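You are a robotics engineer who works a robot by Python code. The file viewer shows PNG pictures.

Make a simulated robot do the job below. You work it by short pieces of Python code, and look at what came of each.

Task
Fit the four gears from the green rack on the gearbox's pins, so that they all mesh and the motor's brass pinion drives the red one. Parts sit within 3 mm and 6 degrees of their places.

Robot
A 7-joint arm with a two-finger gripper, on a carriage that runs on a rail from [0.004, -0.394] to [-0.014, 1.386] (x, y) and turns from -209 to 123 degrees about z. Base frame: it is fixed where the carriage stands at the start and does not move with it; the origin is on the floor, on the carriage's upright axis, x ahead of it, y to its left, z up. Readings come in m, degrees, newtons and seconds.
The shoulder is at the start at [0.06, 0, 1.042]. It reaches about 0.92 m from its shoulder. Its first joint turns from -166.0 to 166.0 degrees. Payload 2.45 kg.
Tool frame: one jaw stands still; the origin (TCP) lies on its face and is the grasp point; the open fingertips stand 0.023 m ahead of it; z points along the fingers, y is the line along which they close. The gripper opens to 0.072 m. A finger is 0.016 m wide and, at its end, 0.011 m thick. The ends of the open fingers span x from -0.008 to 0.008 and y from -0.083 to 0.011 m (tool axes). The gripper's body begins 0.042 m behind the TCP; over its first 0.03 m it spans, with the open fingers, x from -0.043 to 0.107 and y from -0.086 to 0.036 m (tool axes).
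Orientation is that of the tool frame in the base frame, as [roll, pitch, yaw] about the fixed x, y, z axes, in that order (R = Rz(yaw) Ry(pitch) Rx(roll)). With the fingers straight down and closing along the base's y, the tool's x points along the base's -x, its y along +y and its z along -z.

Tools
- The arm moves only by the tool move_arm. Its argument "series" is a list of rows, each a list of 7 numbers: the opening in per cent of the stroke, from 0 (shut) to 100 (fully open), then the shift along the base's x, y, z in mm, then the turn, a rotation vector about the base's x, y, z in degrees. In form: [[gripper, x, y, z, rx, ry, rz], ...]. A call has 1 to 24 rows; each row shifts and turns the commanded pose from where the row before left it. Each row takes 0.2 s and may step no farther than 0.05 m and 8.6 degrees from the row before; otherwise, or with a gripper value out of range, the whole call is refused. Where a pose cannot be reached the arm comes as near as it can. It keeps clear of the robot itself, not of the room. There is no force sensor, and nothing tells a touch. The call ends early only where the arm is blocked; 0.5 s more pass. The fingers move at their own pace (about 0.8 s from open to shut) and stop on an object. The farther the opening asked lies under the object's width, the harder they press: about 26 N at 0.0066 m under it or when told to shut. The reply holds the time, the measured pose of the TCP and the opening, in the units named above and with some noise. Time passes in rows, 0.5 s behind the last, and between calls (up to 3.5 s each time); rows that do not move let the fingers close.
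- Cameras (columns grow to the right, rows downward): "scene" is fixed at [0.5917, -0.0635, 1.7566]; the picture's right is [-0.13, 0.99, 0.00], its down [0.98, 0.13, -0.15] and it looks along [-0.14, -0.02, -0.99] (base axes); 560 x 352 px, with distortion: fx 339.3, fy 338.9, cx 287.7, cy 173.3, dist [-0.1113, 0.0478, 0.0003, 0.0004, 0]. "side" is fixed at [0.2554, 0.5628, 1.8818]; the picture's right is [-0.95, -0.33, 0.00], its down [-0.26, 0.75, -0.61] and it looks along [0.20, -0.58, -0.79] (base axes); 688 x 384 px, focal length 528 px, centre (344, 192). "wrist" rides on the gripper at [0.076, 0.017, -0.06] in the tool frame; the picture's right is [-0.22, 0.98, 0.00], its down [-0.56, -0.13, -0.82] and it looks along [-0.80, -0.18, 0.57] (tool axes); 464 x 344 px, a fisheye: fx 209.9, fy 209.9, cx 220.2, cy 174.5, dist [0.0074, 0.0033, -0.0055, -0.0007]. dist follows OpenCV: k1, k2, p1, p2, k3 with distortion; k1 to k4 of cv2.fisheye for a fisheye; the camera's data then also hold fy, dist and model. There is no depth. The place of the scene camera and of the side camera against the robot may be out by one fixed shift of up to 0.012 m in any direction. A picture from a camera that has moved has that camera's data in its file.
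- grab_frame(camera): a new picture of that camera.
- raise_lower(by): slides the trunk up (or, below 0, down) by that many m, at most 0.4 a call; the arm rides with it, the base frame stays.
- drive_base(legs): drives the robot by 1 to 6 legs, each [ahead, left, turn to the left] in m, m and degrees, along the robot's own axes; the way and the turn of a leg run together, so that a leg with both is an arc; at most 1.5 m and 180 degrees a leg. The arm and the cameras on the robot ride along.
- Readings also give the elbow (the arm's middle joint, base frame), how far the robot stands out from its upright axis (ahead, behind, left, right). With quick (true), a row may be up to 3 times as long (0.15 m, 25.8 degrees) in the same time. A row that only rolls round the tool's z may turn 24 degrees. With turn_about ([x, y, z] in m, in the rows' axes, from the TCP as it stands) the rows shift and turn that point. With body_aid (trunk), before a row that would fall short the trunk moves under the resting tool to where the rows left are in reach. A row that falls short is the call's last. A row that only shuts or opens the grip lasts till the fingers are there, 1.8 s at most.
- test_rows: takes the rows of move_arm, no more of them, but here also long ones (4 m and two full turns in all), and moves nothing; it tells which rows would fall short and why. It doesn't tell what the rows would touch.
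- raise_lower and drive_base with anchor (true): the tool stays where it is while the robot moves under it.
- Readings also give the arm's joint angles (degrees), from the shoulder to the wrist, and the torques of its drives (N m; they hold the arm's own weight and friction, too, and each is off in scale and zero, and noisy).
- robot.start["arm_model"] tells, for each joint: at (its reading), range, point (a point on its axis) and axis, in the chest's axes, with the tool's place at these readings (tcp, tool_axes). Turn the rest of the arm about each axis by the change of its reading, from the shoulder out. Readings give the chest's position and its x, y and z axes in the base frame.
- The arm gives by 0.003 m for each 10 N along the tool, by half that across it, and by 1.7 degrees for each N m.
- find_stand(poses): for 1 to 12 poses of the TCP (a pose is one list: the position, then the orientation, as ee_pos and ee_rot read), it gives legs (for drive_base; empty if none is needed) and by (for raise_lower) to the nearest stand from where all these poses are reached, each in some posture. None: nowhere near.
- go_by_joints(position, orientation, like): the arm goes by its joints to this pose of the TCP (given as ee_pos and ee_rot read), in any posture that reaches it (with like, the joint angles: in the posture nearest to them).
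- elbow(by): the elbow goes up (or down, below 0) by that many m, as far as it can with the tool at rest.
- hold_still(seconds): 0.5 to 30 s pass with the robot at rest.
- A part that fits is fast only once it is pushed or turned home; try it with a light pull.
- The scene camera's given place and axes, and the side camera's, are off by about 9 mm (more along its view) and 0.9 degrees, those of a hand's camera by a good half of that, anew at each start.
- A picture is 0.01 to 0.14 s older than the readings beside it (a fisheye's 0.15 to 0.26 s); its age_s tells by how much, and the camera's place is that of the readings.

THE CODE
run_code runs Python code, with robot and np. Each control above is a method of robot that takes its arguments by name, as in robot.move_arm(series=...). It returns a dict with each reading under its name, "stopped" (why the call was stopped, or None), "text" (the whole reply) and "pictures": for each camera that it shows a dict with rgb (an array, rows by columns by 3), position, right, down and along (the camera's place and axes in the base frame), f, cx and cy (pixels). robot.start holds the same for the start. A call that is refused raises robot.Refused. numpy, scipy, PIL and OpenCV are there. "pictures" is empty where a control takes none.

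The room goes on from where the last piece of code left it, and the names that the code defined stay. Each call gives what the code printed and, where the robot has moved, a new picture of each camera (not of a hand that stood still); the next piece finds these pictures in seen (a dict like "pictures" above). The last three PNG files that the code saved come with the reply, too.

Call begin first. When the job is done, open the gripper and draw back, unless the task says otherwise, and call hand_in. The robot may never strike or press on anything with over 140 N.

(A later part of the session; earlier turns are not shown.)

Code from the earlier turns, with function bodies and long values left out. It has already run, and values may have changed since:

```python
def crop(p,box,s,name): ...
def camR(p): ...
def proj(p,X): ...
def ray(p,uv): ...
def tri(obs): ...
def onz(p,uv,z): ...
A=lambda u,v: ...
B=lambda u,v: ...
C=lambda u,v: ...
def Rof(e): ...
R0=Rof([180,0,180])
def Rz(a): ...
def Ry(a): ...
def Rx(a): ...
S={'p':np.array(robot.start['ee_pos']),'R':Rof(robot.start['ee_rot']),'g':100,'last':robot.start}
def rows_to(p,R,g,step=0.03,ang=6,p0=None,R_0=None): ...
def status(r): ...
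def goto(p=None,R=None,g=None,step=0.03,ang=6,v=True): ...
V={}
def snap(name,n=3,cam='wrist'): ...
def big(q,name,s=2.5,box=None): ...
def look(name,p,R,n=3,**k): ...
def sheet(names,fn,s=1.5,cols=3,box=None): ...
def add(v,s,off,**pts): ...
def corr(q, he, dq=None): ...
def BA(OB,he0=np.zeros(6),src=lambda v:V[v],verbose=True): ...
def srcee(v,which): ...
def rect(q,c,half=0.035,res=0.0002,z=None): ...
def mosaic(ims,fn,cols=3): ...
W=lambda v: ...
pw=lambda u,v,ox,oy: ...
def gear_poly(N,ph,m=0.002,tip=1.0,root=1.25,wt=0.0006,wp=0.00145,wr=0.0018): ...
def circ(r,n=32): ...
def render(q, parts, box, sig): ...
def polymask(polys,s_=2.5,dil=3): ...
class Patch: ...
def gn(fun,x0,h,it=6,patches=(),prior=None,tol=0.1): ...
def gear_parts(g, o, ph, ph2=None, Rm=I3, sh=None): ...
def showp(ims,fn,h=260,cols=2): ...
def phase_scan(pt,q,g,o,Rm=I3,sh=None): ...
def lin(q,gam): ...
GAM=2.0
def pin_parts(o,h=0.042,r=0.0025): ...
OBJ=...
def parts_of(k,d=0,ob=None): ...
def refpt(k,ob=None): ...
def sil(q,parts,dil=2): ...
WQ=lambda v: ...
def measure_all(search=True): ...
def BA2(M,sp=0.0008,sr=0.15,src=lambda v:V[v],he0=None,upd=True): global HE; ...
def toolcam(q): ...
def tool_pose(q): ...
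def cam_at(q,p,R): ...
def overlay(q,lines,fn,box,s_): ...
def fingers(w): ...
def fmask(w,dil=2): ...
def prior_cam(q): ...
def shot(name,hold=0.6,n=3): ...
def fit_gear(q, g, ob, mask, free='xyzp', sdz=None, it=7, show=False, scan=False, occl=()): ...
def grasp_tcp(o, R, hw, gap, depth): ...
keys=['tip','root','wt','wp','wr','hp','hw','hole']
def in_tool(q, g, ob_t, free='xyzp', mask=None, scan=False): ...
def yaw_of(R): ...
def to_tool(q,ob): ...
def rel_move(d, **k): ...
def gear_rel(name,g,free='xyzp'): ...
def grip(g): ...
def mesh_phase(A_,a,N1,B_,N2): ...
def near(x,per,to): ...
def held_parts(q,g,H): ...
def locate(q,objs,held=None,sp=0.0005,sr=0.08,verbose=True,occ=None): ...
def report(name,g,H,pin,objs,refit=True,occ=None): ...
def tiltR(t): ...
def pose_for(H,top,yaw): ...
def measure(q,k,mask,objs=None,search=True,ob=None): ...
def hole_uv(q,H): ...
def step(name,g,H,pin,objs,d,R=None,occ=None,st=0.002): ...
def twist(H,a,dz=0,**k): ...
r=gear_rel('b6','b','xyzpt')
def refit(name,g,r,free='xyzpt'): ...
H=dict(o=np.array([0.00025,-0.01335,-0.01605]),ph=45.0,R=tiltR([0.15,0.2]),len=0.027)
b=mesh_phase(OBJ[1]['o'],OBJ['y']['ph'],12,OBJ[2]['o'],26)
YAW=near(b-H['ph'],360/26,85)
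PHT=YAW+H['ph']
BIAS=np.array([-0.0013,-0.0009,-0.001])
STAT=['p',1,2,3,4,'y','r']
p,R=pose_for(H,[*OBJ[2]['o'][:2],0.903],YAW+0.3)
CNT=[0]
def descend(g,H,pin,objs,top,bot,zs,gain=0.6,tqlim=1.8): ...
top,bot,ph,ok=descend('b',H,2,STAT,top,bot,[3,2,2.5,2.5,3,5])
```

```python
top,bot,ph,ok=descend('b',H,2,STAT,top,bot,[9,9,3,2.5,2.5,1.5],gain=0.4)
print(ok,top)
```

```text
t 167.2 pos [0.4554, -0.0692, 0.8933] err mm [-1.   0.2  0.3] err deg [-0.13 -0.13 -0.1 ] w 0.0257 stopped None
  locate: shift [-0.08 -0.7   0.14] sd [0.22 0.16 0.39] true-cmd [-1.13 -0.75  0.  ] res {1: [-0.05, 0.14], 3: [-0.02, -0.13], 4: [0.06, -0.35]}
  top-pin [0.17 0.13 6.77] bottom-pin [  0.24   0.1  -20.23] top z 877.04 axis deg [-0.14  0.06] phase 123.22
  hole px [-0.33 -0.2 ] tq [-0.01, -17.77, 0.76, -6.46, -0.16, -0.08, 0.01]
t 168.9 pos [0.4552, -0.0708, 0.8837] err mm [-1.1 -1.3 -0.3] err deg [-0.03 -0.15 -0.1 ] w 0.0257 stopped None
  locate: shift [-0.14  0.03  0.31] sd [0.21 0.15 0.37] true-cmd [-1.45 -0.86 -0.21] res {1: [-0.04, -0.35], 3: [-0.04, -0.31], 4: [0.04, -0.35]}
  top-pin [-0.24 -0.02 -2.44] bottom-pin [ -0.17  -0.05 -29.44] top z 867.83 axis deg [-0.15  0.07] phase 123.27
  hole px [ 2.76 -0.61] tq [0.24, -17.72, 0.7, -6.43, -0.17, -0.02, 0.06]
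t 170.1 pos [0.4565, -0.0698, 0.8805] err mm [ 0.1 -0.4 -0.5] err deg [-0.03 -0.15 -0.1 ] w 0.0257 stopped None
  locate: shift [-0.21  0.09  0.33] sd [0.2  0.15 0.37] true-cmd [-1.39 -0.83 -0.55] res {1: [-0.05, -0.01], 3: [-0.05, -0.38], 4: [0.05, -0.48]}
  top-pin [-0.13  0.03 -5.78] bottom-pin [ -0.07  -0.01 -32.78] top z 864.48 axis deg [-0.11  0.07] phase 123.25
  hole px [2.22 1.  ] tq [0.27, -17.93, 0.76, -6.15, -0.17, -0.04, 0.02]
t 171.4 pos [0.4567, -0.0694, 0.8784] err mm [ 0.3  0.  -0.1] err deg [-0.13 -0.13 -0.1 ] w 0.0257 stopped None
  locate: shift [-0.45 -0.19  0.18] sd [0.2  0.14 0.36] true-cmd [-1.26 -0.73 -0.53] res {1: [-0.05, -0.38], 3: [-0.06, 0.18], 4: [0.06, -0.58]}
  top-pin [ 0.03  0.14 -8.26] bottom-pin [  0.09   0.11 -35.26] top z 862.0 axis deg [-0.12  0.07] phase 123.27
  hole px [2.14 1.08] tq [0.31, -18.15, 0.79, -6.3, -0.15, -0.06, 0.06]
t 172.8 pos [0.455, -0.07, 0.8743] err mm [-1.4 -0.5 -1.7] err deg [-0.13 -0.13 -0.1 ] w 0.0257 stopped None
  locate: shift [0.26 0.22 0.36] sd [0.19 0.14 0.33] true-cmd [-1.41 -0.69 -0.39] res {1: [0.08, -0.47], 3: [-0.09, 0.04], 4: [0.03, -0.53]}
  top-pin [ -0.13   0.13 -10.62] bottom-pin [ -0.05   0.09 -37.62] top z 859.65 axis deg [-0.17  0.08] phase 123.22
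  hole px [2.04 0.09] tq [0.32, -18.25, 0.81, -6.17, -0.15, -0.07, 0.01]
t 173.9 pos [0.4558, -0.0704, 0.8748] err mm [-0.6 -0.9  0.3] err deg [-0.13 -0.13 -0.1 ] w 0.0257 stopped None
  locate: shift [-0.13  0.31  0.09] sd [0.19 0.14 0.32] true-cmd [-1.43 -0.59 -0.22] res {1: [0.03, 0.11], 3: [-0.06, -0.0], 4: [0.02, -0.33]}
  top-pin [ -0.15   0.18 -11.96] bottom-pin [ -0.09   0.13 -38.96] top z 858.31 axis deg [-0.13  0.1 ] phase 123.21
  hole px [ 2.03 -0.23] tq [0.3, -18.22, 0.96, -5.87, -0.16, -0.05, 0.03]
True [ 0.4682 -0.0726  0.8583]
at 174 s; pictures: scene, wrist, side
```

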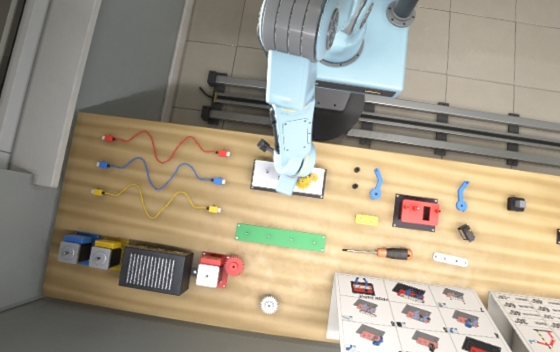

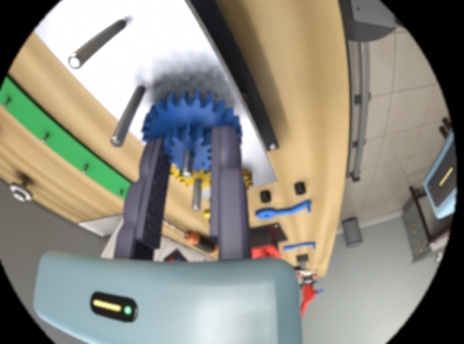

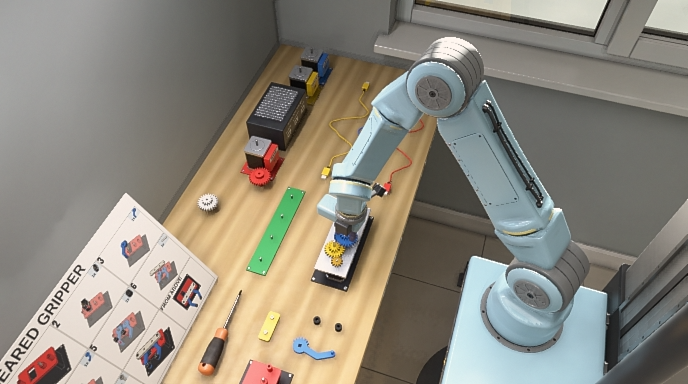

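```python
top,bot,ph,ok=descend('b',H,2,STAT,top,bot,[1,1],gain=0,tqlim=1.2)
if ok: top,bot,ph,ok=descend('b',H,2,STAT,top,bot,[0.8],gain=0,tqlim=1.2)
if top[2]<0.8583:
    goto(S['p']+[0,0,0.0008]); grip(48)
    rel_move([0,0.0015,0]); rel_move([0,0,0.05],step=0.01)
    OBJ['b'].update(o=np.array([*OBJ[2]['o'][:2],0.8576]),ph=123.2,on=1); OBJ[2]['h']=0.0125
    look('b12',[0.49,-0.05,0.915],Rz(-20)@R0)
    qq=locate(V['b12'],['p',1,2,3,4],occ=['p',1,2,3,4,'b','y'])
    r=fit_gear(qq,'b',OBJ['b'],fmask(qq['w']),'xyzpt',occl=[parts_of(2),parts_of(1)]); print(r['o']*1e3,r['ph'],r['tilt'],r['rms'])
    r2=fit_gear(qq,'y',OBJ['y'],fmask(qq['w']),'xyzp',occl=[parts_of(1),parts_of('p'),parts_of('b')]); print(r2['o']*1e3,r2['ph'],r2['tilt'],r2['rms'])
    big('b12','a.png',6,(110,0,330,170)); showp([r['im'],r2['im']],'b.png',400,1)
```

```text
t 174.8 pos [0.4559, -0.0704, 0.8746] err mm [-0.5 -0.9  1.1] err deg [-0.05 -0.24 -0.2 ] w 0.0257 stopped None
  locate: shift [-0.13  0.27  0.23] sd [0.19 0.14 0.32] true-cmd [-1.42 -0.63  0.45] res {1: [-0.04, 0.1], 3: [-0.01, -0.17], 4: [0.01, -0.49]}
  top-pin [ -0.11   0.14 -12.26] bottom-pin [ -0.     0.1  -39.26] top z 858.01 axis deg [-0.23  0.08] phase 123.18
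  hole px [ 1.96 -0.25] tq [0.13, -17.1, 0.71, -5.07, -0.16, -0.03, 0.04]
t 175.7 pos [0.4558, -0.0703, 0.8746] err mm [-0.6 -0.8  2.1] err deg [-0.05 -0.24 -0.2 ] w 0.0257 stopped None
  locate: shift [-0.13  0.26  0.44] sd [0.19 0.14 0.33] true-cmd [-1.45 -0.61  1.33] res {1: [0.01, 0.01], 3: [-0.1, -0.47], 4: [0.06, -0.7]}
  top-pin [ -0.13   0.16 -12.38] bottom-pin [ -0.02   0.12 -39.38] top z 857.89 axis deg [-0.24  0.07] phase 123.17
  hole px [ 2.06 -0.26] tq [0.14, -16.64, 0.52, -5.19, -0.15, -0.03, 0.05]
t 176.6 pos [0.4558, -0.0703, 0.8745] err mm [-0.6 -0.8  2.8] err deg [-0.05 -0.24 -0.2 ] w 0.0257 stopped None
  locate: shift [-0.16  0.27  0.48] sd [0.19 0.14 0.33] true-cmd [-1.5  -0.59  1.88] res {1: [-0.08, -0.38], 3: [0.0, -0.17], 4: [0.01, -0.66]}
  top-pin [ -0.17   0.17 -12.61] bottom-pin [ -0.02   0.13 -39.61] top z 857.65 axis deg [-0.32  0.09] phase 123.18
  hole px [ 2.02 -0.25] tq [0.28, -15.79, 0.4, -4.65, -0.17, -0.09, 0.04]
t 177.5 pos [0.4558, -0.0703, 0.8745] err mm [-0.6 -0.8  2. ] err deg [-0.07 -0.34 -0.2 ] w 0.0257 stopped None
t 178.1 pos [0.4552, -0.0685, 0.873] err mm [-1.2  1.   0.5] err deg [-0.07 -0.34 -0.2 ] w 0.0344 stopped None
t 178.5 pos [0.4547, -0.0686, 0.873] err mm [-0.2  0.6  0.5] err deg [-0.19 -0.42 -0.2 ] w 0.0346 stopped None
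t 179.8 pos [0.4529, -0.0699, 0.9222] err mm [-1.9 -0.5 -0.3] err deg [-0.17 -0.32 -0.2 ] w 0.0346 stopped None
t 183.7 pos [0.4903, -0.0506, 0.9142] err mm [ 0.3 -0.6 -0.8] err deg [-0.08  0.35 -0.4 ] w 0.0346 stopped None
  locate: shift [ 0.22 -0.13  0.21] sd [0.22 0.23 0.41] true-cmd [-0.29 -0.24 -0.25] res {'p': [0.03, -0.0], 3: [-0.16, -3.06], 4: [0.06, -0.29]}
[468.7215 -73.3449 856.5565] 123.23952641139384 [-0.2733  0.0501] 0.038070829622995454
[483.3256 -37.7953 848.6502] 109.38505490100023 [0. 0.] 0.04106372411297116
at 184 s; pictures: scene, wrist, side, a.png, b.png
```

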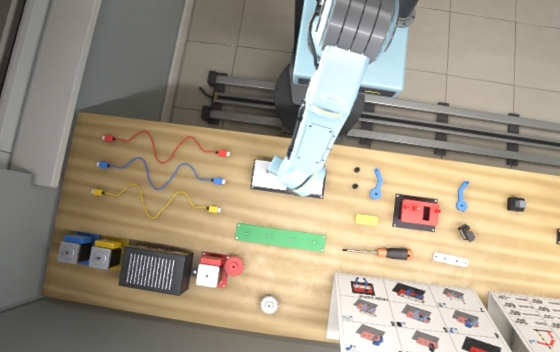

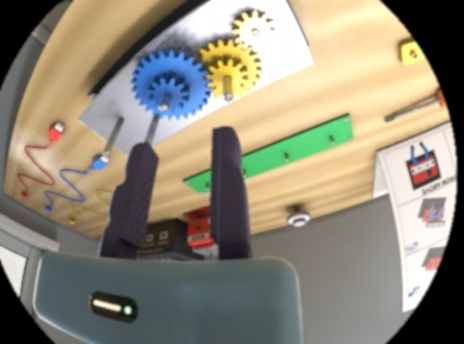

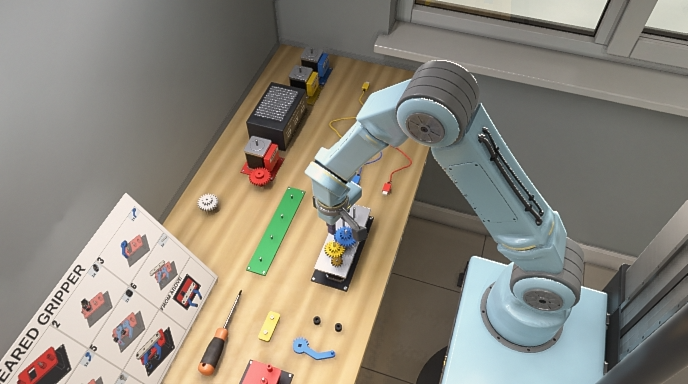

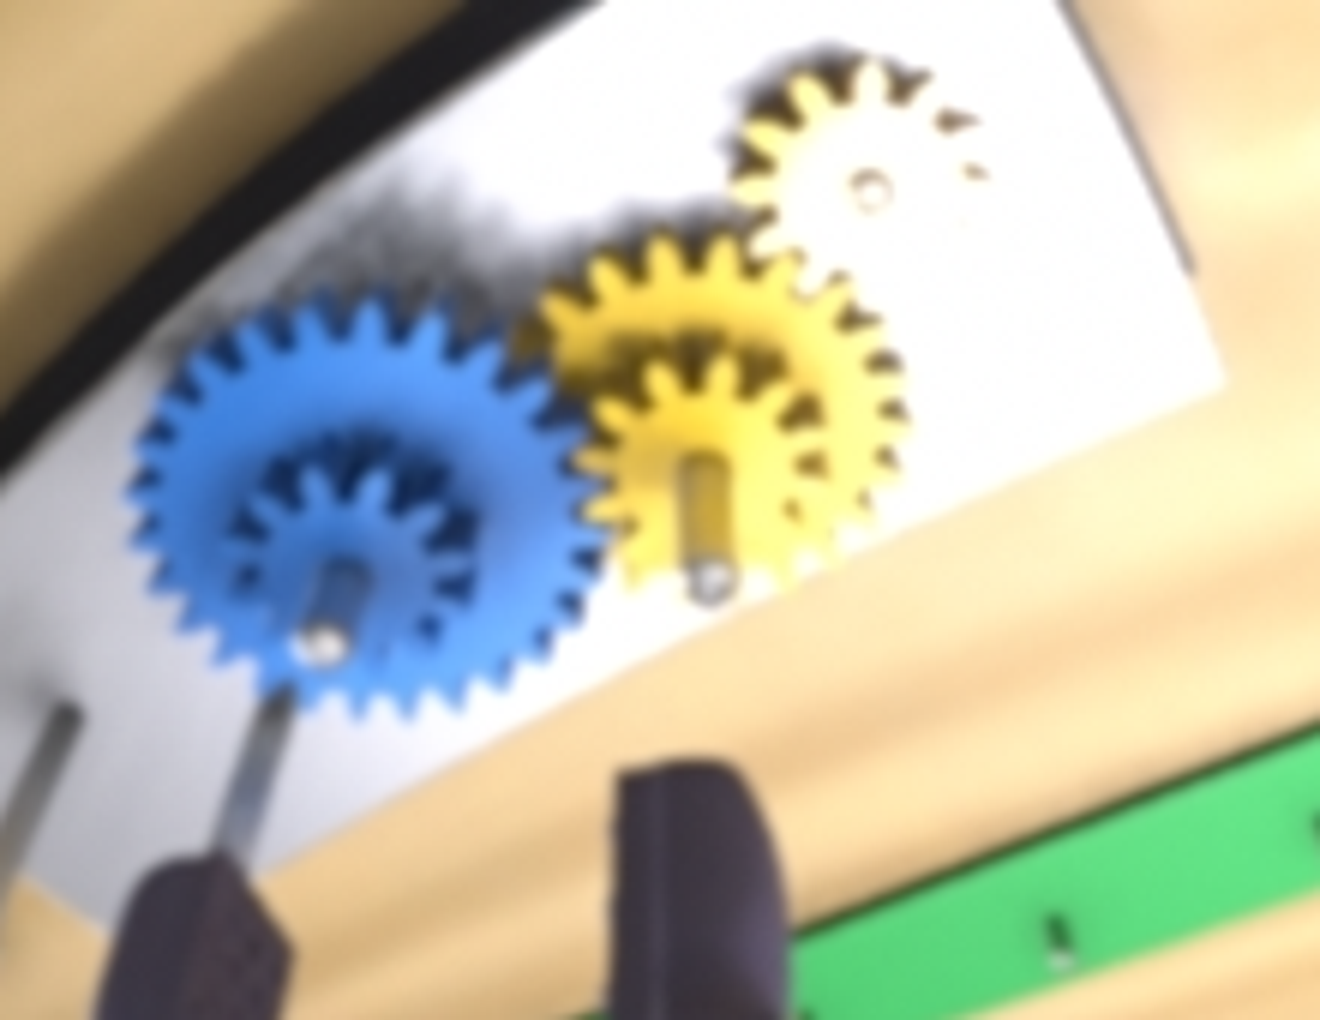

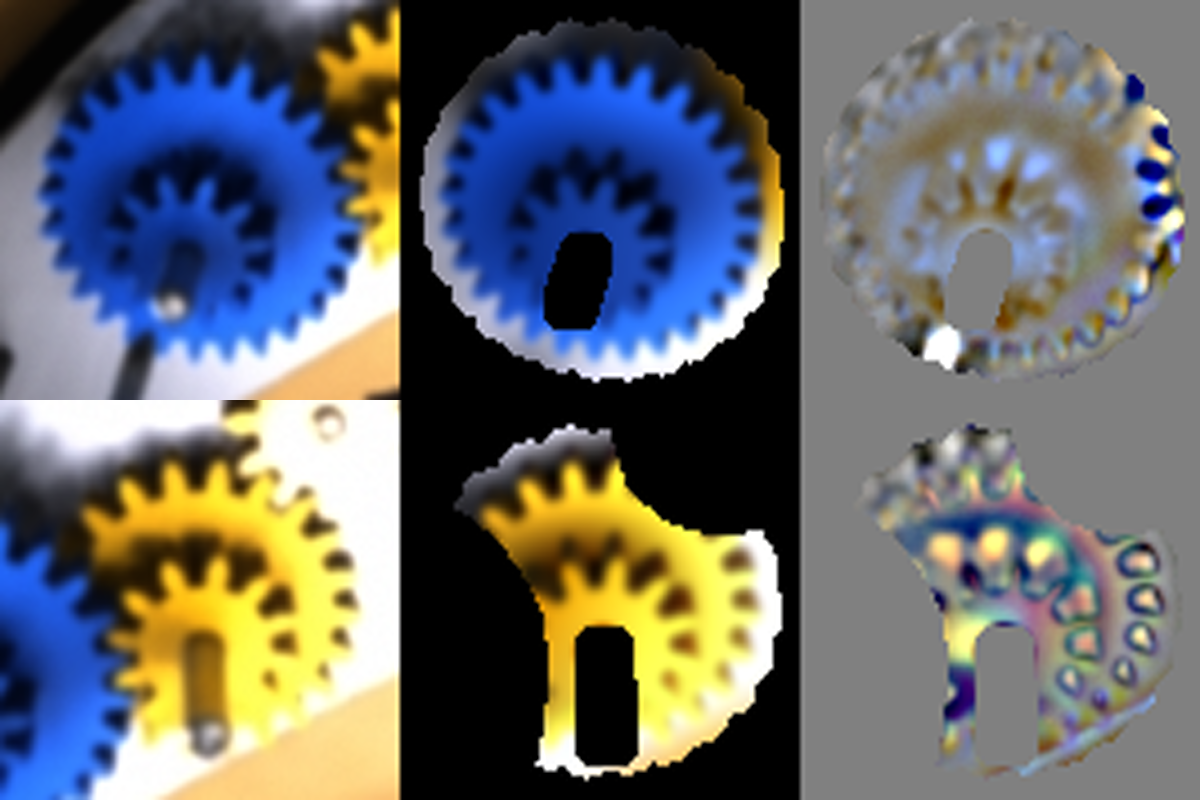

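```python
goto([0.55,-0.06,0.94],R0,100)
goto([0.68,-0.055,0.92],Rz(1.45)@R0)
OBJ['w']['o'][2]=0.8163
for th in (0,10,14,17,20,24):
    R=Rz(1.45)@Ry(-th)@R0
    c=OBJ['w']['o']-[0,0,0.013]  # middle of the wheel
    p=c-R@np.array([0,-0.029,0.015])
    t=robot.test_rows(series=rows_to(p,R,100,step=0.03)); print(th,p,t['text'])
# far edge of the table
print([onz(WQ('w2'),pw(u,v,1206,0),0.781) for u,v in((1540,283),(1700,185))])
```

```text
t 185.3 pos [0.5496, -0.0605, 0.9389] err mm [-0.4 -0.5 -1.1] err deg [-0.2  0.2 -0.2] w 0.0715 stopped None
t 186.8 pos [0.6788, -0.0558, 0.9214] err mm [-1.2 -0.8  1.4] err deg [-0.2  -0.   -0.15] w 0.0715 stopped None
0 [ 0.8421 -0.0519  0.8183] would fall short: row 5, 6, 7 (row 5: the arm is stretched; short by 0.004 m and 0.0 degrees; no clear posture reaches the last pose from here; with body_aid the robot looks for a place from which the rows are in reach)
10 [ 0.8395 -0.0519  0.8181] would fall short: row 7 (row 7: the arm is stretched; short by 0.024 m and 1.0 degrees; no clear posture reaches the last pose from here; it does with the tool turned by [1.0, -30.0, 0.0] degrees about the base axes; with body_aid the robot looks for a place from which the rows are in reach)
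14 [ 0.8385 -0.052   0.8179] would fall short: row 7 (row 7: the arm is stretched; short by 0.005 m and 0.0 degrees; no clear posture reaches the last pose from here; it does with the tool turned by [1.0, -30.0, 0.0] degrees about the base axes; with body_aid the robot looks for a place from which the rows are in reach)
17 [ 0.8377 -0.052   0.8176] every row is in reach
20 [ 0.837  -0.052   0.8174] every row is in reach
24 [ 0.836 -0.052  0.817] every row is in reach
[array([ 0.9366, -0.2491,  0.781 ]), array([ 0.9374, -0.0197,  0.781 ])]
at 187 s; pictures: scene, wrist, side
```

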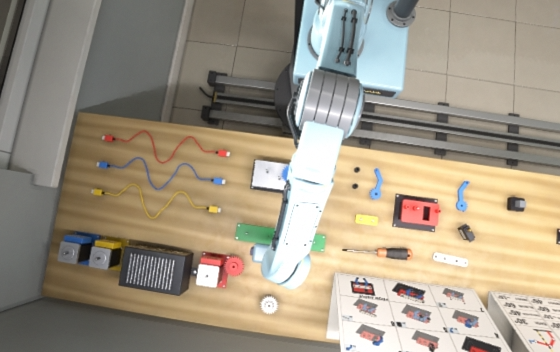

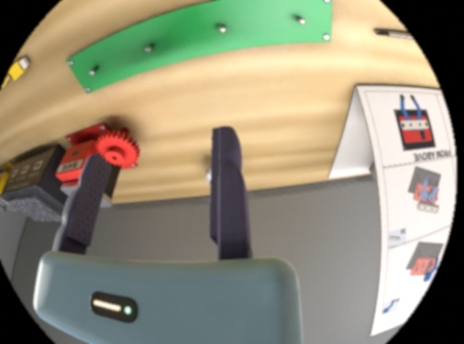

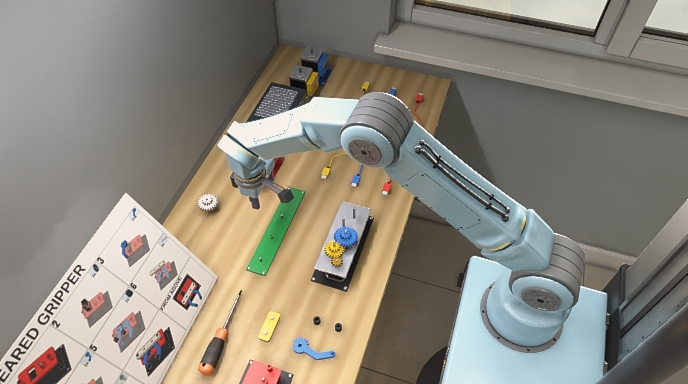

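```python
TH=22; Rw=Rz(1.45)@Ry(-TH)@R0
BIAS=np.array([0,-0.0008,-0.001])
tg=OBJ['w']['o']-[0,0,0.013]-Rw@np.array([0,-0.031,0.016]); print(tg)
goto([0.76,-0.05,0.92],Rw)
ims=[]
for i,dz in enumerate([0.085,0.06,0.04]):
    goto(tg+[0,0,dz]-BIAS,Rw,step=0.02); q=shot(f'wa{i}'); q=lin(prior_cam(q),GAM)
    r=fit_gear(q,'w',OBJ['w'],fmask(q['w']),'xyzp'); print(r['o']*1e3,r['ph'],r['tilt'],r['rms'],S['last']['joint angles']); ims.append(r['im'])
    if r['rms']>0.07: break
showp(ims,'a.png',300,1)
```

```text
[ 0.8361 -0.05    0.8181]
t 188.0 pos [0.759, -0.049, 0.9204] err mm [-1.   1.   0.4] err deg [-0.18 -0.1  -0.23] w 0.0715 stopped None
t 189.3 pos [0.835, -0.0501, 0.904] err mm [-1.1 -0.9 -0.1] err deg [-0.18 -0.1  -0.23] w 0.0715 stopped None
[843.5968 -82.2523 814.5665] 23.73788932448529 [0. 0.] 0.030220854455867054 [3.8, 68.9, -0.8, 41.9, -11.1, 55.1, -21.7]
t 190.7 pos [0.8361, -0.0504, 0.8794] err mm [ 0.  -1.2  0.3] err deg [-0.09 -0.1  -0.09] w 0.0715 stopped None
[844.1781 -82.4261 815.248 ] 23.70014450321452 [0. 0.] 0.029457364856868132 [3.9, 70.6, -0.6, 42.6, -10.4, 52.3, -20.9]
t 191.9 pos [0.8356, -0.0504, 0.8591] err mm [-0.5 -1.2 -0. ] err deg [-0.09 -0.1  -0.39] w 0.0715 stopped None
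[843.843  -82.579  815.6382] 23.46067591982304 [0. 0.] 0.0290096508258725 [3.9, 72.3, -0.4, 42.5, -10.0, 50.4, -20.4]
at 192 s; pictures: scene, wrist, side, a.png
```

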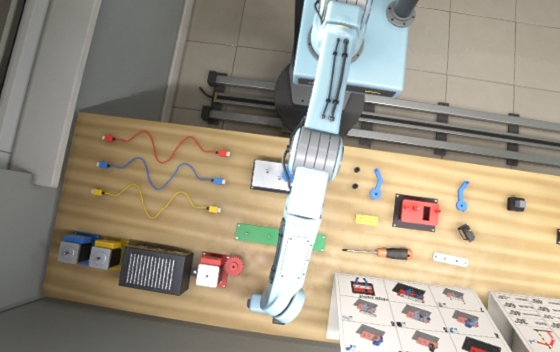

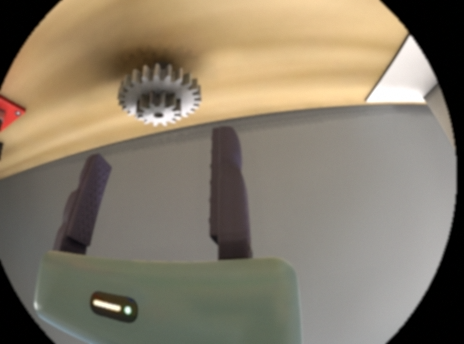

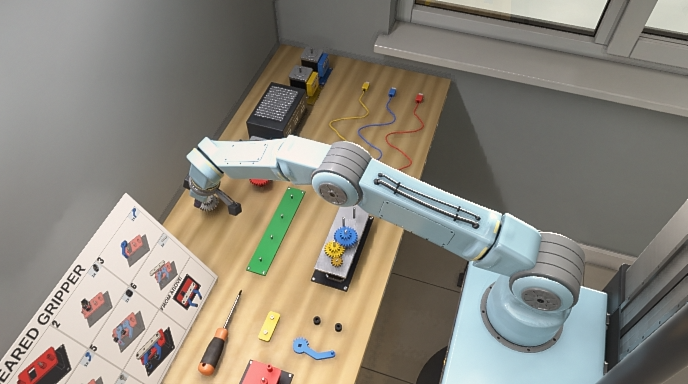

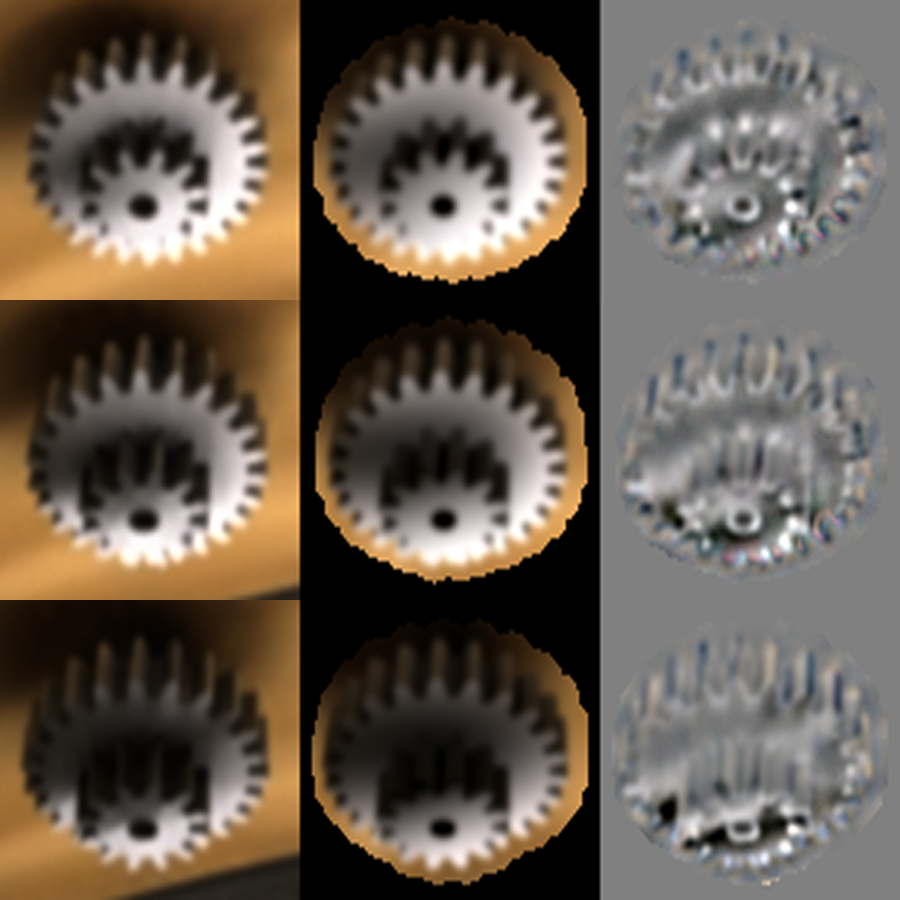

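```python
SHW=dict(OBJ['w']['sh']); OBJ['w']['sh']={k:(OBJ['y']['sh'][k]+OBJ['b']['sh'][k])/2 for k in keys}
def wfit(name,free='xyzp',new=True):
    q=shot(name) if new else V[name]; qq=lin(prior_cam(q),GAM); r=fit_gear(qq,'w',OBJ['w'],fmask(q['w']),free); p,R=tool_pose(qq)
    r['t']=R.T@(r['o']-[0,0,0.013]-p); print('world',(r['o']*1e3).round(2),'ph',round(r['ph'],2),r['tilt'].round(2),'wheel in tool',(r['t']*1e3).round(2),'yaw',round(np.degrees(np.arctan2(-R[0,1],R[1,1])),2),round(r['rms'],3)); return r
for v in ('wa0','wa1','wa2'): r=wfit(v,new=False)
OBJ['w'].update(o=r['o'].copy(),ph=23.65)
goto(S['p']+Rw@(r['t']-[0,-0.030,0.016])+[0,0,0.015],step=0.008); r=wfit('wa3')
goto(S['p']+Rw@(r['t']-[0,-0.0285,0.016]),step=0.004); r=wfit('wa4')
showp([r['im']],'a.png',400,1); big('wa4','b.png',6,(70,70,270,220))
```

```text
world [842.72 -81.8  815.68] ph 23.82 [0. 0.] wheel in tool [ 31.82 -31.84  95.95] yaw 1.23 0.027
world [843.15 -81.93 816.23] ph 23.65 [0. 0.] wheel in tool [ 22.01 -31.99  73.13] yaw 1.12 0.027
world [842.8  -82.05 816.42] ph 23.36 [0. 0.] wheel in tool [ 15.01 -31.88  53.8 ] yaw 1.11 0.027
t 193.6 pos [0.8359, -0.0522, 0.8338] err mm [-0.5 -1.1  0.3] err deg [-0.09 -0.1  -0.39] w 0.0715 stopped None
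world [842.64 -81.35 816.9 ] ph 23.36 [0. 0.] wheel in tool [  5.52 -29.57  29.57] yaw 1.1 0.03
t 195.2 pos [0.835, -0.0523, 0.8182] err mm [-1.3 -0.1 -0.6] err deg [-0.    0.   -0.25] w 0.0715 stopped None
world [842.2  -81.34 816.15] ph 23.49 [0. 0.] wheel in tool [  0.02 -28.37  16.05] yaw 1.13 0.03
at 196 s; pictures: scene, wrist, side, a.png, b.png
```

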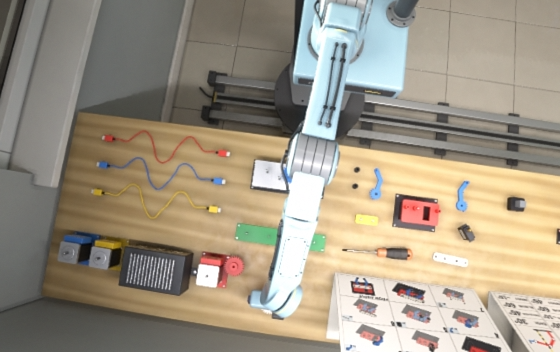

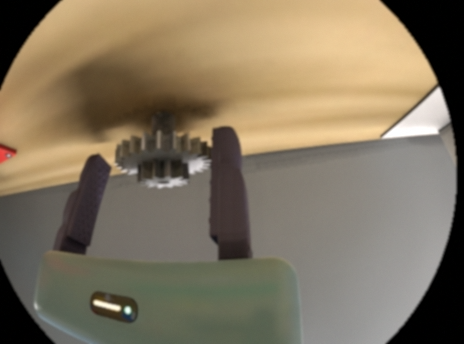

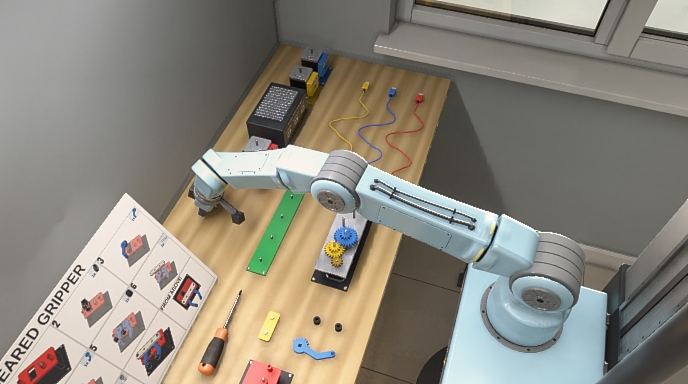

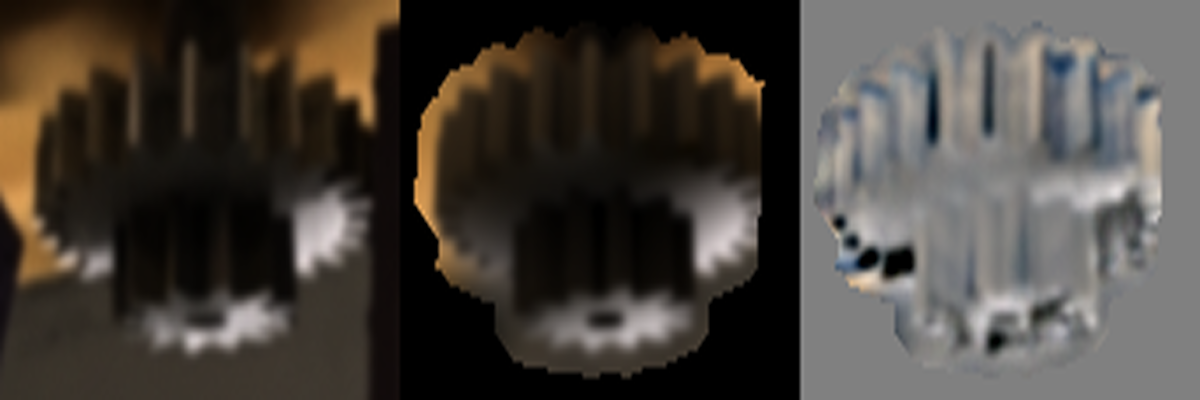

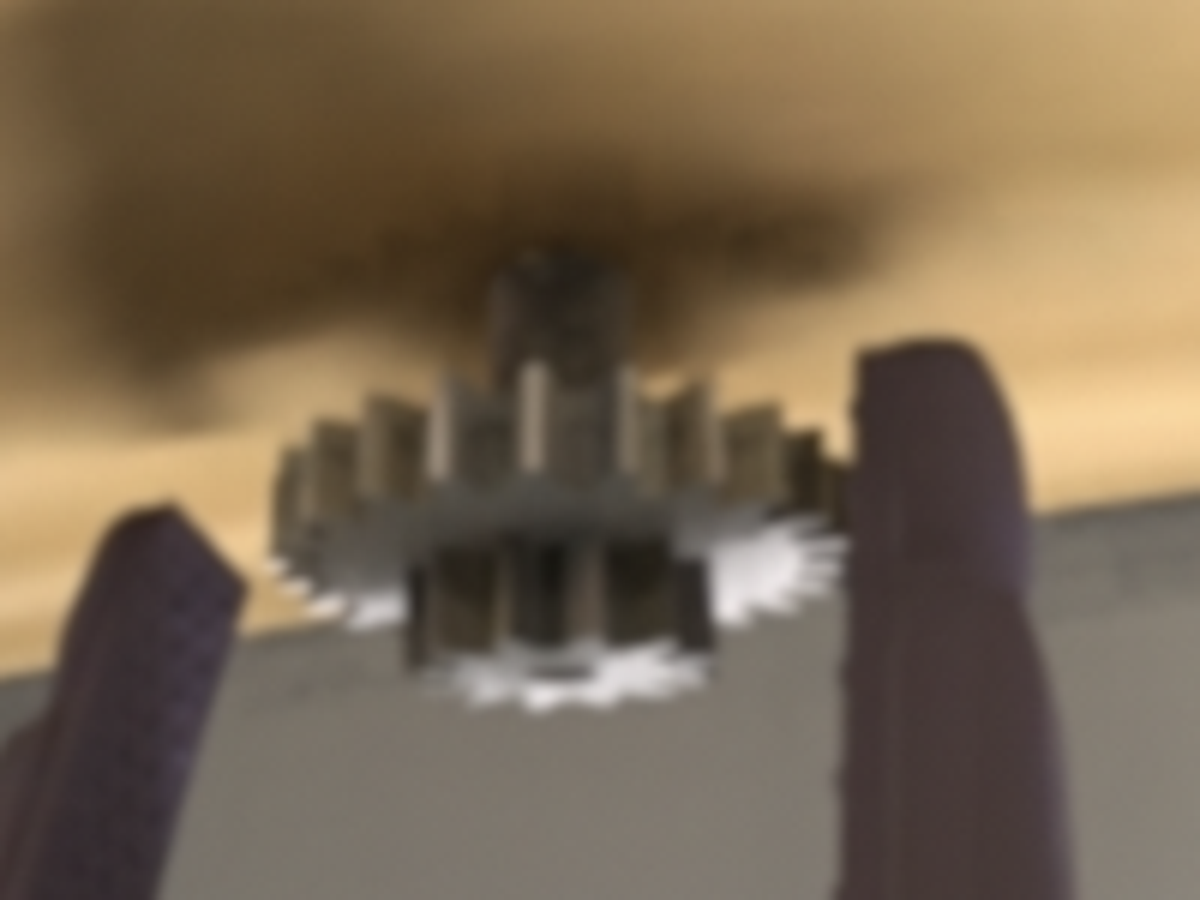

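```python
goto(S['p']+Rw@np.array([0,-0.0019,0]),step=0.001); r=wfit('wa5','xyzpt')
if r['t'][1]<-0.0267:
    goto(S['p']+Rw@np.array([0,r['t'][1]+0.0262,0]),step=0.001); r=wfit('wa5b','xyzpt')
if abs(r['tilt']).max()<1.5:
    grip(79); grip(55); r=wfit('wa6','xyzpt'); PGRIP=S['p'].copy(); rW=r
    goto(S['p']+[-0.002,0,0.02],step=0.005)
    OBJ['w']['o']=r['o']+[-0.002,0,0.02]; r=wfit('wa7','xyzpt')
    showp([rW['im'],r['im']],'a.png',400,1); big('wa7','b.png',6,(70,70,270,220))
```

```text
t 196.5 pos [0.835, -0.0542, 0.8201] err mm [-1.4 -0.1  1.3] err deg [-0.09 -0.1  -0.29] w 0.0715 stopped None
world [842.07 -81.07 816.93] ph 23.48 [0.18 0.35] wheel in tool [  0.09 -26.47  16.19] yaw 1.14 0.026
t 197.7 pos [0.835, -0.0541, 0.8201] err mm [-1.4 -0.   1.3] err deg [-0.09 -0.1  -0.29] w 0.057 stopped None
t 198.3 pos [0.835, -0.0541, 0.82] err mm [-1.4 -0.   1.2] err deg [-0.09 -0.1  -0.29] w 0.0501 stopped None
world [841.84 -80.17 817.09] ph 23.68 [0.92 0.48] wheel in tool [  0.2  -25.6   15.92] yaw 1.14 0.025
t 200.4 pos [0.8349, -0.0547, 0.8389] err mm [ 0.5 -0.6  0.1] err deg [-0.09 -0.1  -0.29] w 0.0501 stopped None
world [840.45 -80.45 836.83] ph 23.46 [0.37 0.57] wheel in tool [  0.25 -25.54  15.78] yaw 1.17 0.031
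at 201 s; pictures: scene, wrist, side, a.png, b.png
```

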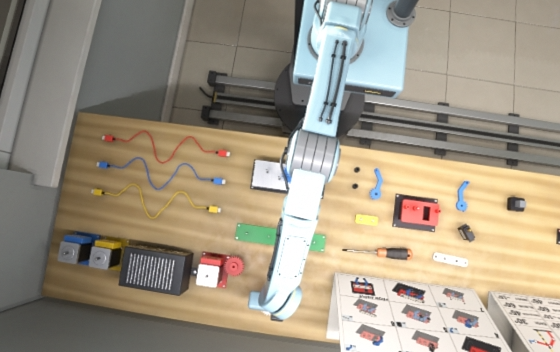

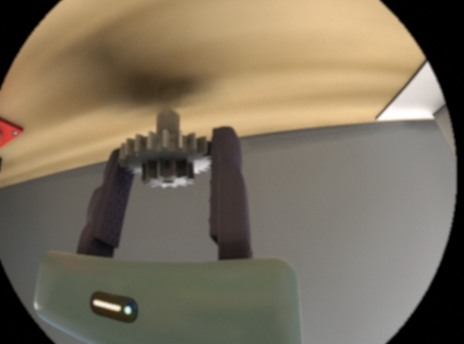

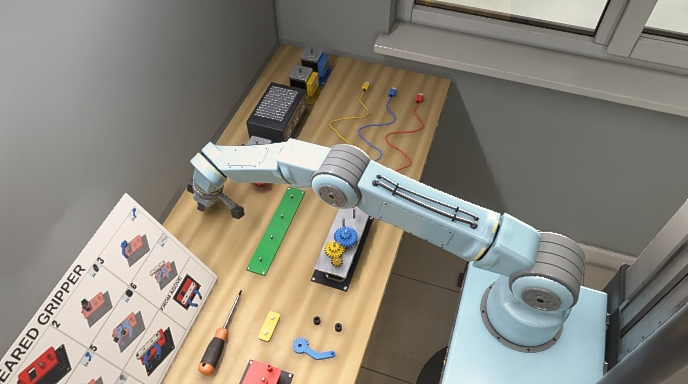

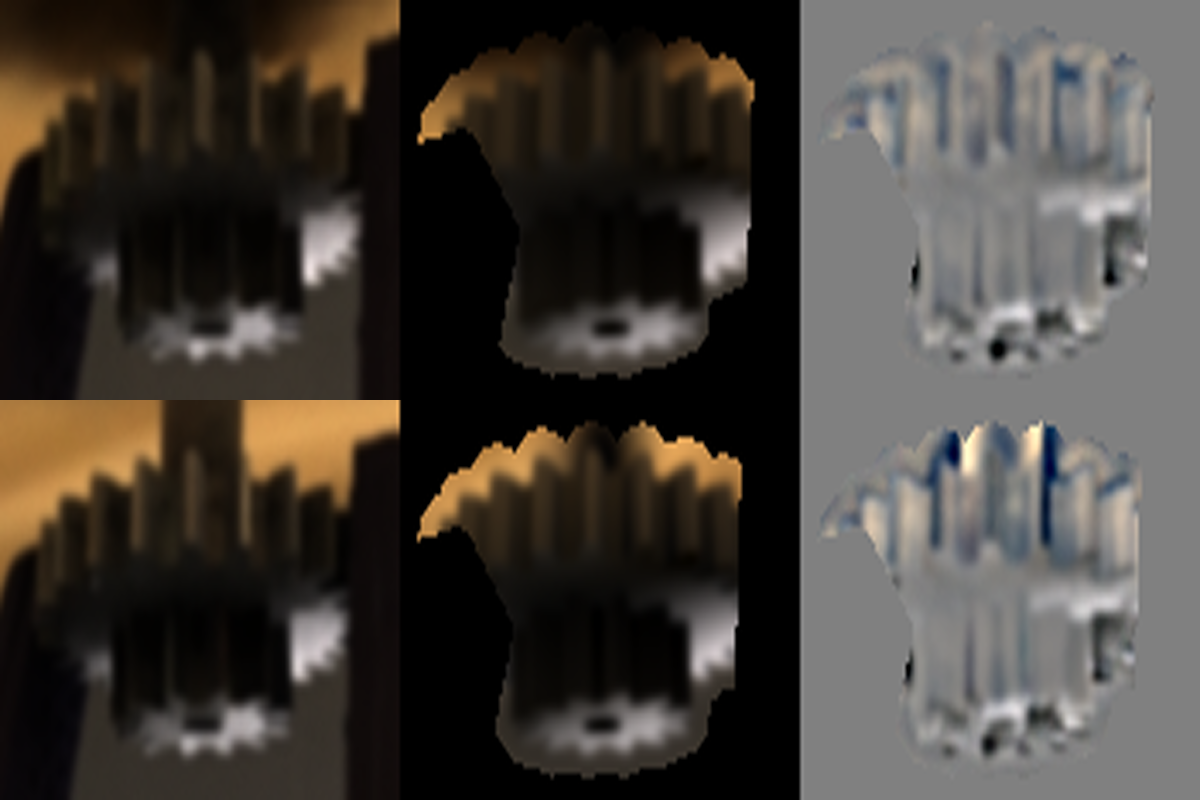

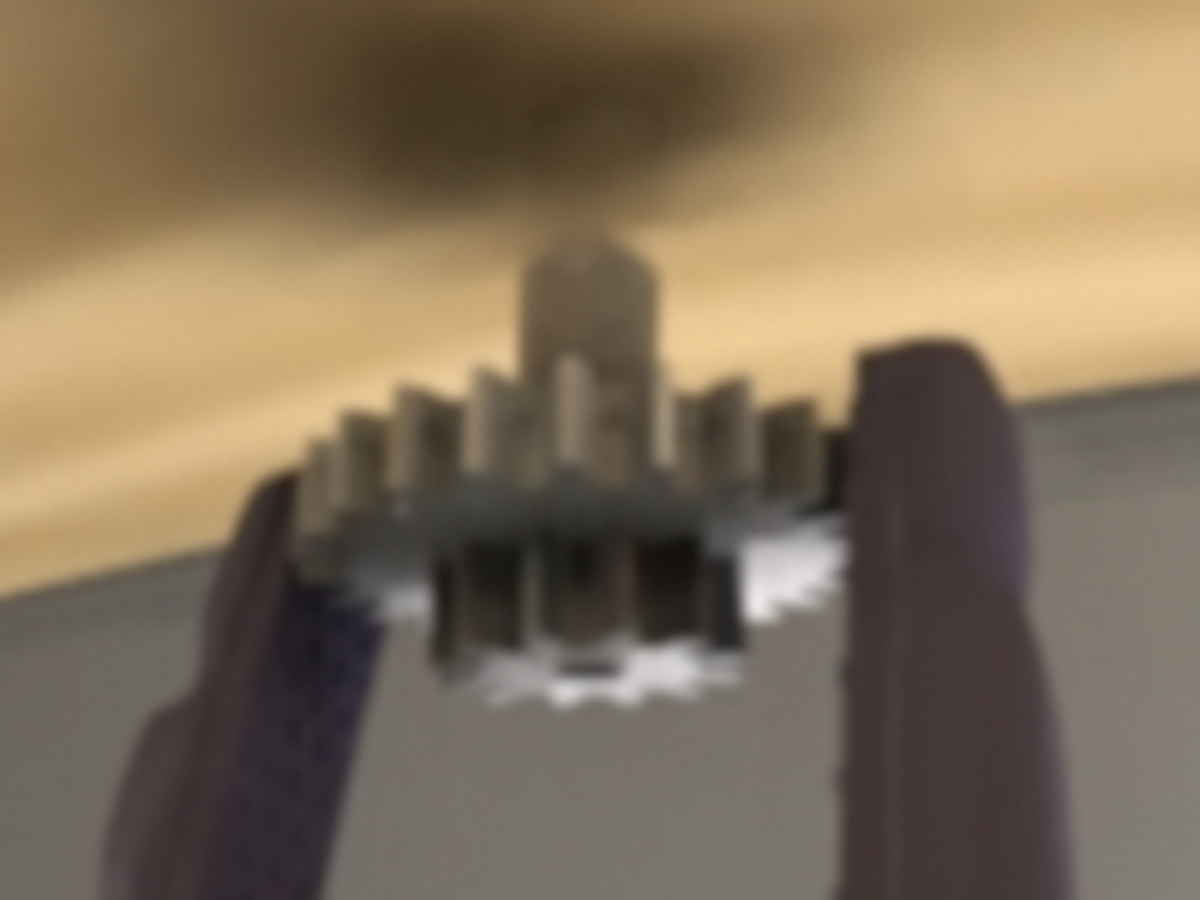

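```python
dxy=np.array([0.720,-0.065,0])-np.array([*rW['o'][:2],0]); pd_=PGRIP+dxy
goto(pd_+[0.06,0,0.03],step=0.02); goto(pd_+[0,0,0.025],step=0.02); goto(pd_+[0,0,0.006],step=0.006)
for dz in (0.004,0.002,0.001,0,-0.001):
    goto(pd_+[0,0,dz],step=0.002); OBJ['w']['o']=np.array([0.720,-0.065,0.8168+dz]); r=wfit(f'wb{dz}','xyzpt'); print(dz,S['last']['joint torques'])
```

```text
t 202.2 pos [0.7742, -0.0398, 0.8494] err mm [-0.3 -0.9  0.6] err deg [-0.09 -0.1  -0.29] w 0.0501 stopped None
t 203.4 pos [0.7147, -0.04, 0.8454] err mm [ 0.2 -1.1  1.6] err deg [-0.09 -0.1  -0.29] w 0.0501 stopped None
t 204.4 pos [0.7136, -0.0387, 0.8235] err mm [-0.9  0.2 -1.3] err deg [-0.09 -0.   -0.09] w 0.0501 stopped None
t 204.9 pos [0.7137, -0.0397, 0.8208] err mm [-0.8 -0.8 -2. ] err deg [-0.18 -0.1  -0.33] w 0.0501 stopped None
world [719.99 -65.25 820.61] ph 23.84 [0.37 0.16] wheel in tool [  0.17 -25.49  15.72] yaw 1.16 0.031
0.004 [-0.06, -26.43, -0.42, -9.66, -0.21, -0.36, -0.04]
t 206.0 pos [0.7135, -0.0393, 0.8199] err mm [-1.  -0.4 -0.9] err deg [-0.    0.   -0.05] w 0.0501 stopped None
world [720.41 -64.94 818.32] ph 23.7 [0.25 0.18] wheel in tool [ -0.02 -25.57  15.8 ] yaw 1.09 0.029
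0.002 [0.22, -26.51, -0.39, -9.39, -0.19, -0.35, -0.08]
t 207.1 pos [0.7133, -0.0395, 0.82] err mm [-1.2 -0.6  0.2] err deg [-0.18 -0.2  -0.23] w 0.0501 stopped None
world [719.81 -64.79 817.98] ph 23.5 [0.26 0.39] wheel in tool [  0.32 -25.4   15.59] yaw 1.14 0.028
0.001 [-0.12, -26.23, -0.29, -9.38, -0.21, -0.37, -0.06]
t 208.2 pos [0.7133, -0.0395, 0.8196] err mm [-1.2 -0.6  0.8] err deg [-0.18 -0.1  -0.13] w 0.0501 stopped None
world [720.02 -64.86 816.83] ph 23.76 [0.25 0.08] wheel in tool [  0.24 -25.45  15.64] yaw 1.29 0.028
0 [0.25, -25.07, -0.12, -8.43, -0.19, -0.21, 0.01]
t 209.1 pos [0.7133, -0.0394, 0.8196] err mm [-1.2 -0.5  1.8] err deg [-0.18 -0.2  -0.13] w 0.0501 stopped None
world [719.87 -64.78 816.56] ph 23.69 [0.12 0.11] wheel in tool [  0.32 -25.37  15.59] yaw 1.27 0.028
-0.001 [0.32, -24.2, -0.21, -8.18, -0.16, -0.14, 0.0]
at 210 s; pictures: scene, wrist, side
```

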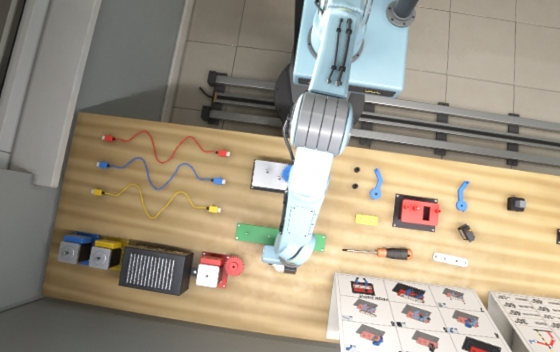

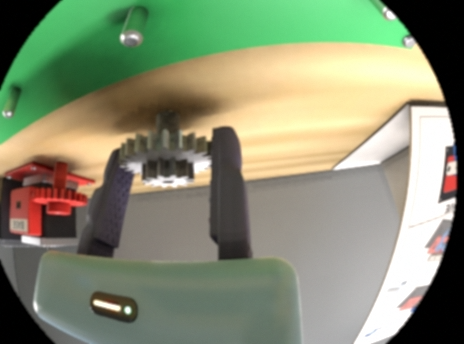

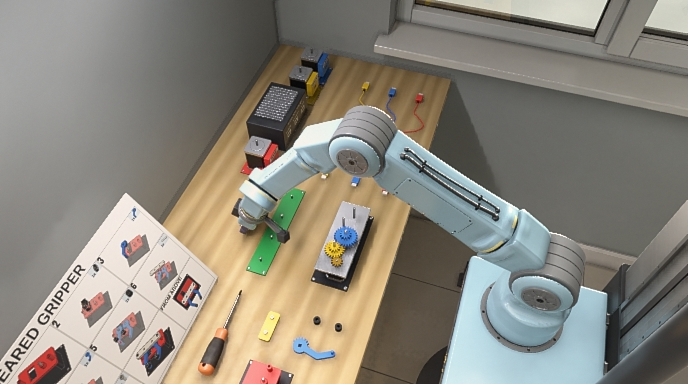

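```python
goto(S['p']+[0,0,0.001]); grip(74); grip(90)
r=wfit('wc0','xyzpt')
goto(S['p']+[0,0.004,0],step=0.002); r=wfit('wc1','xyzpt')
goto(S['p']+[0,0,0.06],step=0.012); r=wfit('wc2','xyzpt')
OBJ['w'].update(o=r['o'].copy(),ph=r['ph']); OBJ['w']['o'][2]=0.8166
YAW=near(OBJ['w']['ph']+15-90,30,0); print(YAW); Rg=Rz(YAW)@R0
tg=grasp_tcp(OBJ['w']['o'],Rg,0.0137,0.003,0.0067)
BIAS=np.array([-0.0005,-0.0005,-0.0005]); ims=[]
goto(tg+[0,0,0.07],Rg,55)
for i,dz in enumerate([0.07,0.04,0.02]):
    goto(tg+[0,0,dz]-BIAS,Rg); q=shot(f'wd{i}'); q=lin(prior_cam(q),GAM)
    r=fit_gear(q,'w',OBJ['w'],fmask(q['w']),'xyzpt'); print(r['o']*1e3,r['ph'],r['tilt'],r['rms']); ims.append(r['im'])
    if r['rms']>0.06: break
showp(ims,'a.png',300,1)
```

```text
t 210.1 pos [0.7132, -0.0394, 0.8196] err mm [-1.3 -0.5  0.8] err deg [-0.28 -0.11 -0.16] w 0.0501 stopped None
t 210.8 pos [0.713, -0.0394, 0.8195] err mm [-1.5 -0.5  0.7] err deg [-0.18 -0.1  -0.13] w 0.0534 stopped None
t 211.4 pos [0.713, -0.0394, 0.8196] err mm [-1.5 -0.5  0.8] err deg [-0.18 -0.1  -0.13] w 0.0655 stopped None
world [719.87 -65.42 816.78] ph 23.75 [0.02 0.25] wheel in tool [  0.18 -26.02  15.65] yaw 1.28 0.029
t 212.7 pos [0.7132, -0.0349, 0.8188] err mm [-1.3  0.  -0. ] err deg [-0.18 -0.1  -0.13] w 0.0655 stopped None
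world [719.49 -65.51 817.28] ph 23.74 [-0.08  0.15] wheel in tool [  0.67 -30.06  15.47] yaw 1.25 0.031
t 214.8 pos [0.7135, -0.0354, 0.8786] err mm [-1.  -0.5 -0.2] err deg [-0.18 -0.1  -0.13] w 0.0655 stopped None
world [719.76 -65.51 816.71] ph 23.92 [0.1  0.25] wheel in tool [ 23.19 -29.85  71.13] yaw 1.29 0.035
8.920419831060059
t 216.6 pos [0.7172, -0.0499, 0.9032] err mm [ 0.  -0.9  0.3] err deg [ 0.03 -0.2  -0.32] w 0.039 stopped None
t 217.2 pos [0.717, -0.0493, 0.9027] err mm [-0.7 -0.8 -0.7] err deg [-0.07 -0.21 -0.32] w 0.039 stopped None
[720.0168 -66.0446 816.7916] 23.929667626308323 [ 0.1988 -0.1387] 0.02656767278448826
t 218.4 pos [0.7161, -0.048, 0.8739] err mm [-1.6  0.5  0.5] err deg [-0.23  0.17 -0.32] w 0.039 stopped None
[719.8273 -65.5929 816.2422] 23.698298811459374 [0.3231 0.5894] 0.025800930256822258
t 219.6 pos [0.7164, -0.0479, 0.8527] err mm [-1.3  0.6 -0.7] err deg [-0.23  0.17 -0.32] w 0.039 stopped None
[719.6336 -65.8041 816.4633] 23.62724074365657 [-0.2727  0.812 ] 0.02634563430657163
at 220 s; pictures: scene, wrist, side, a.png
```

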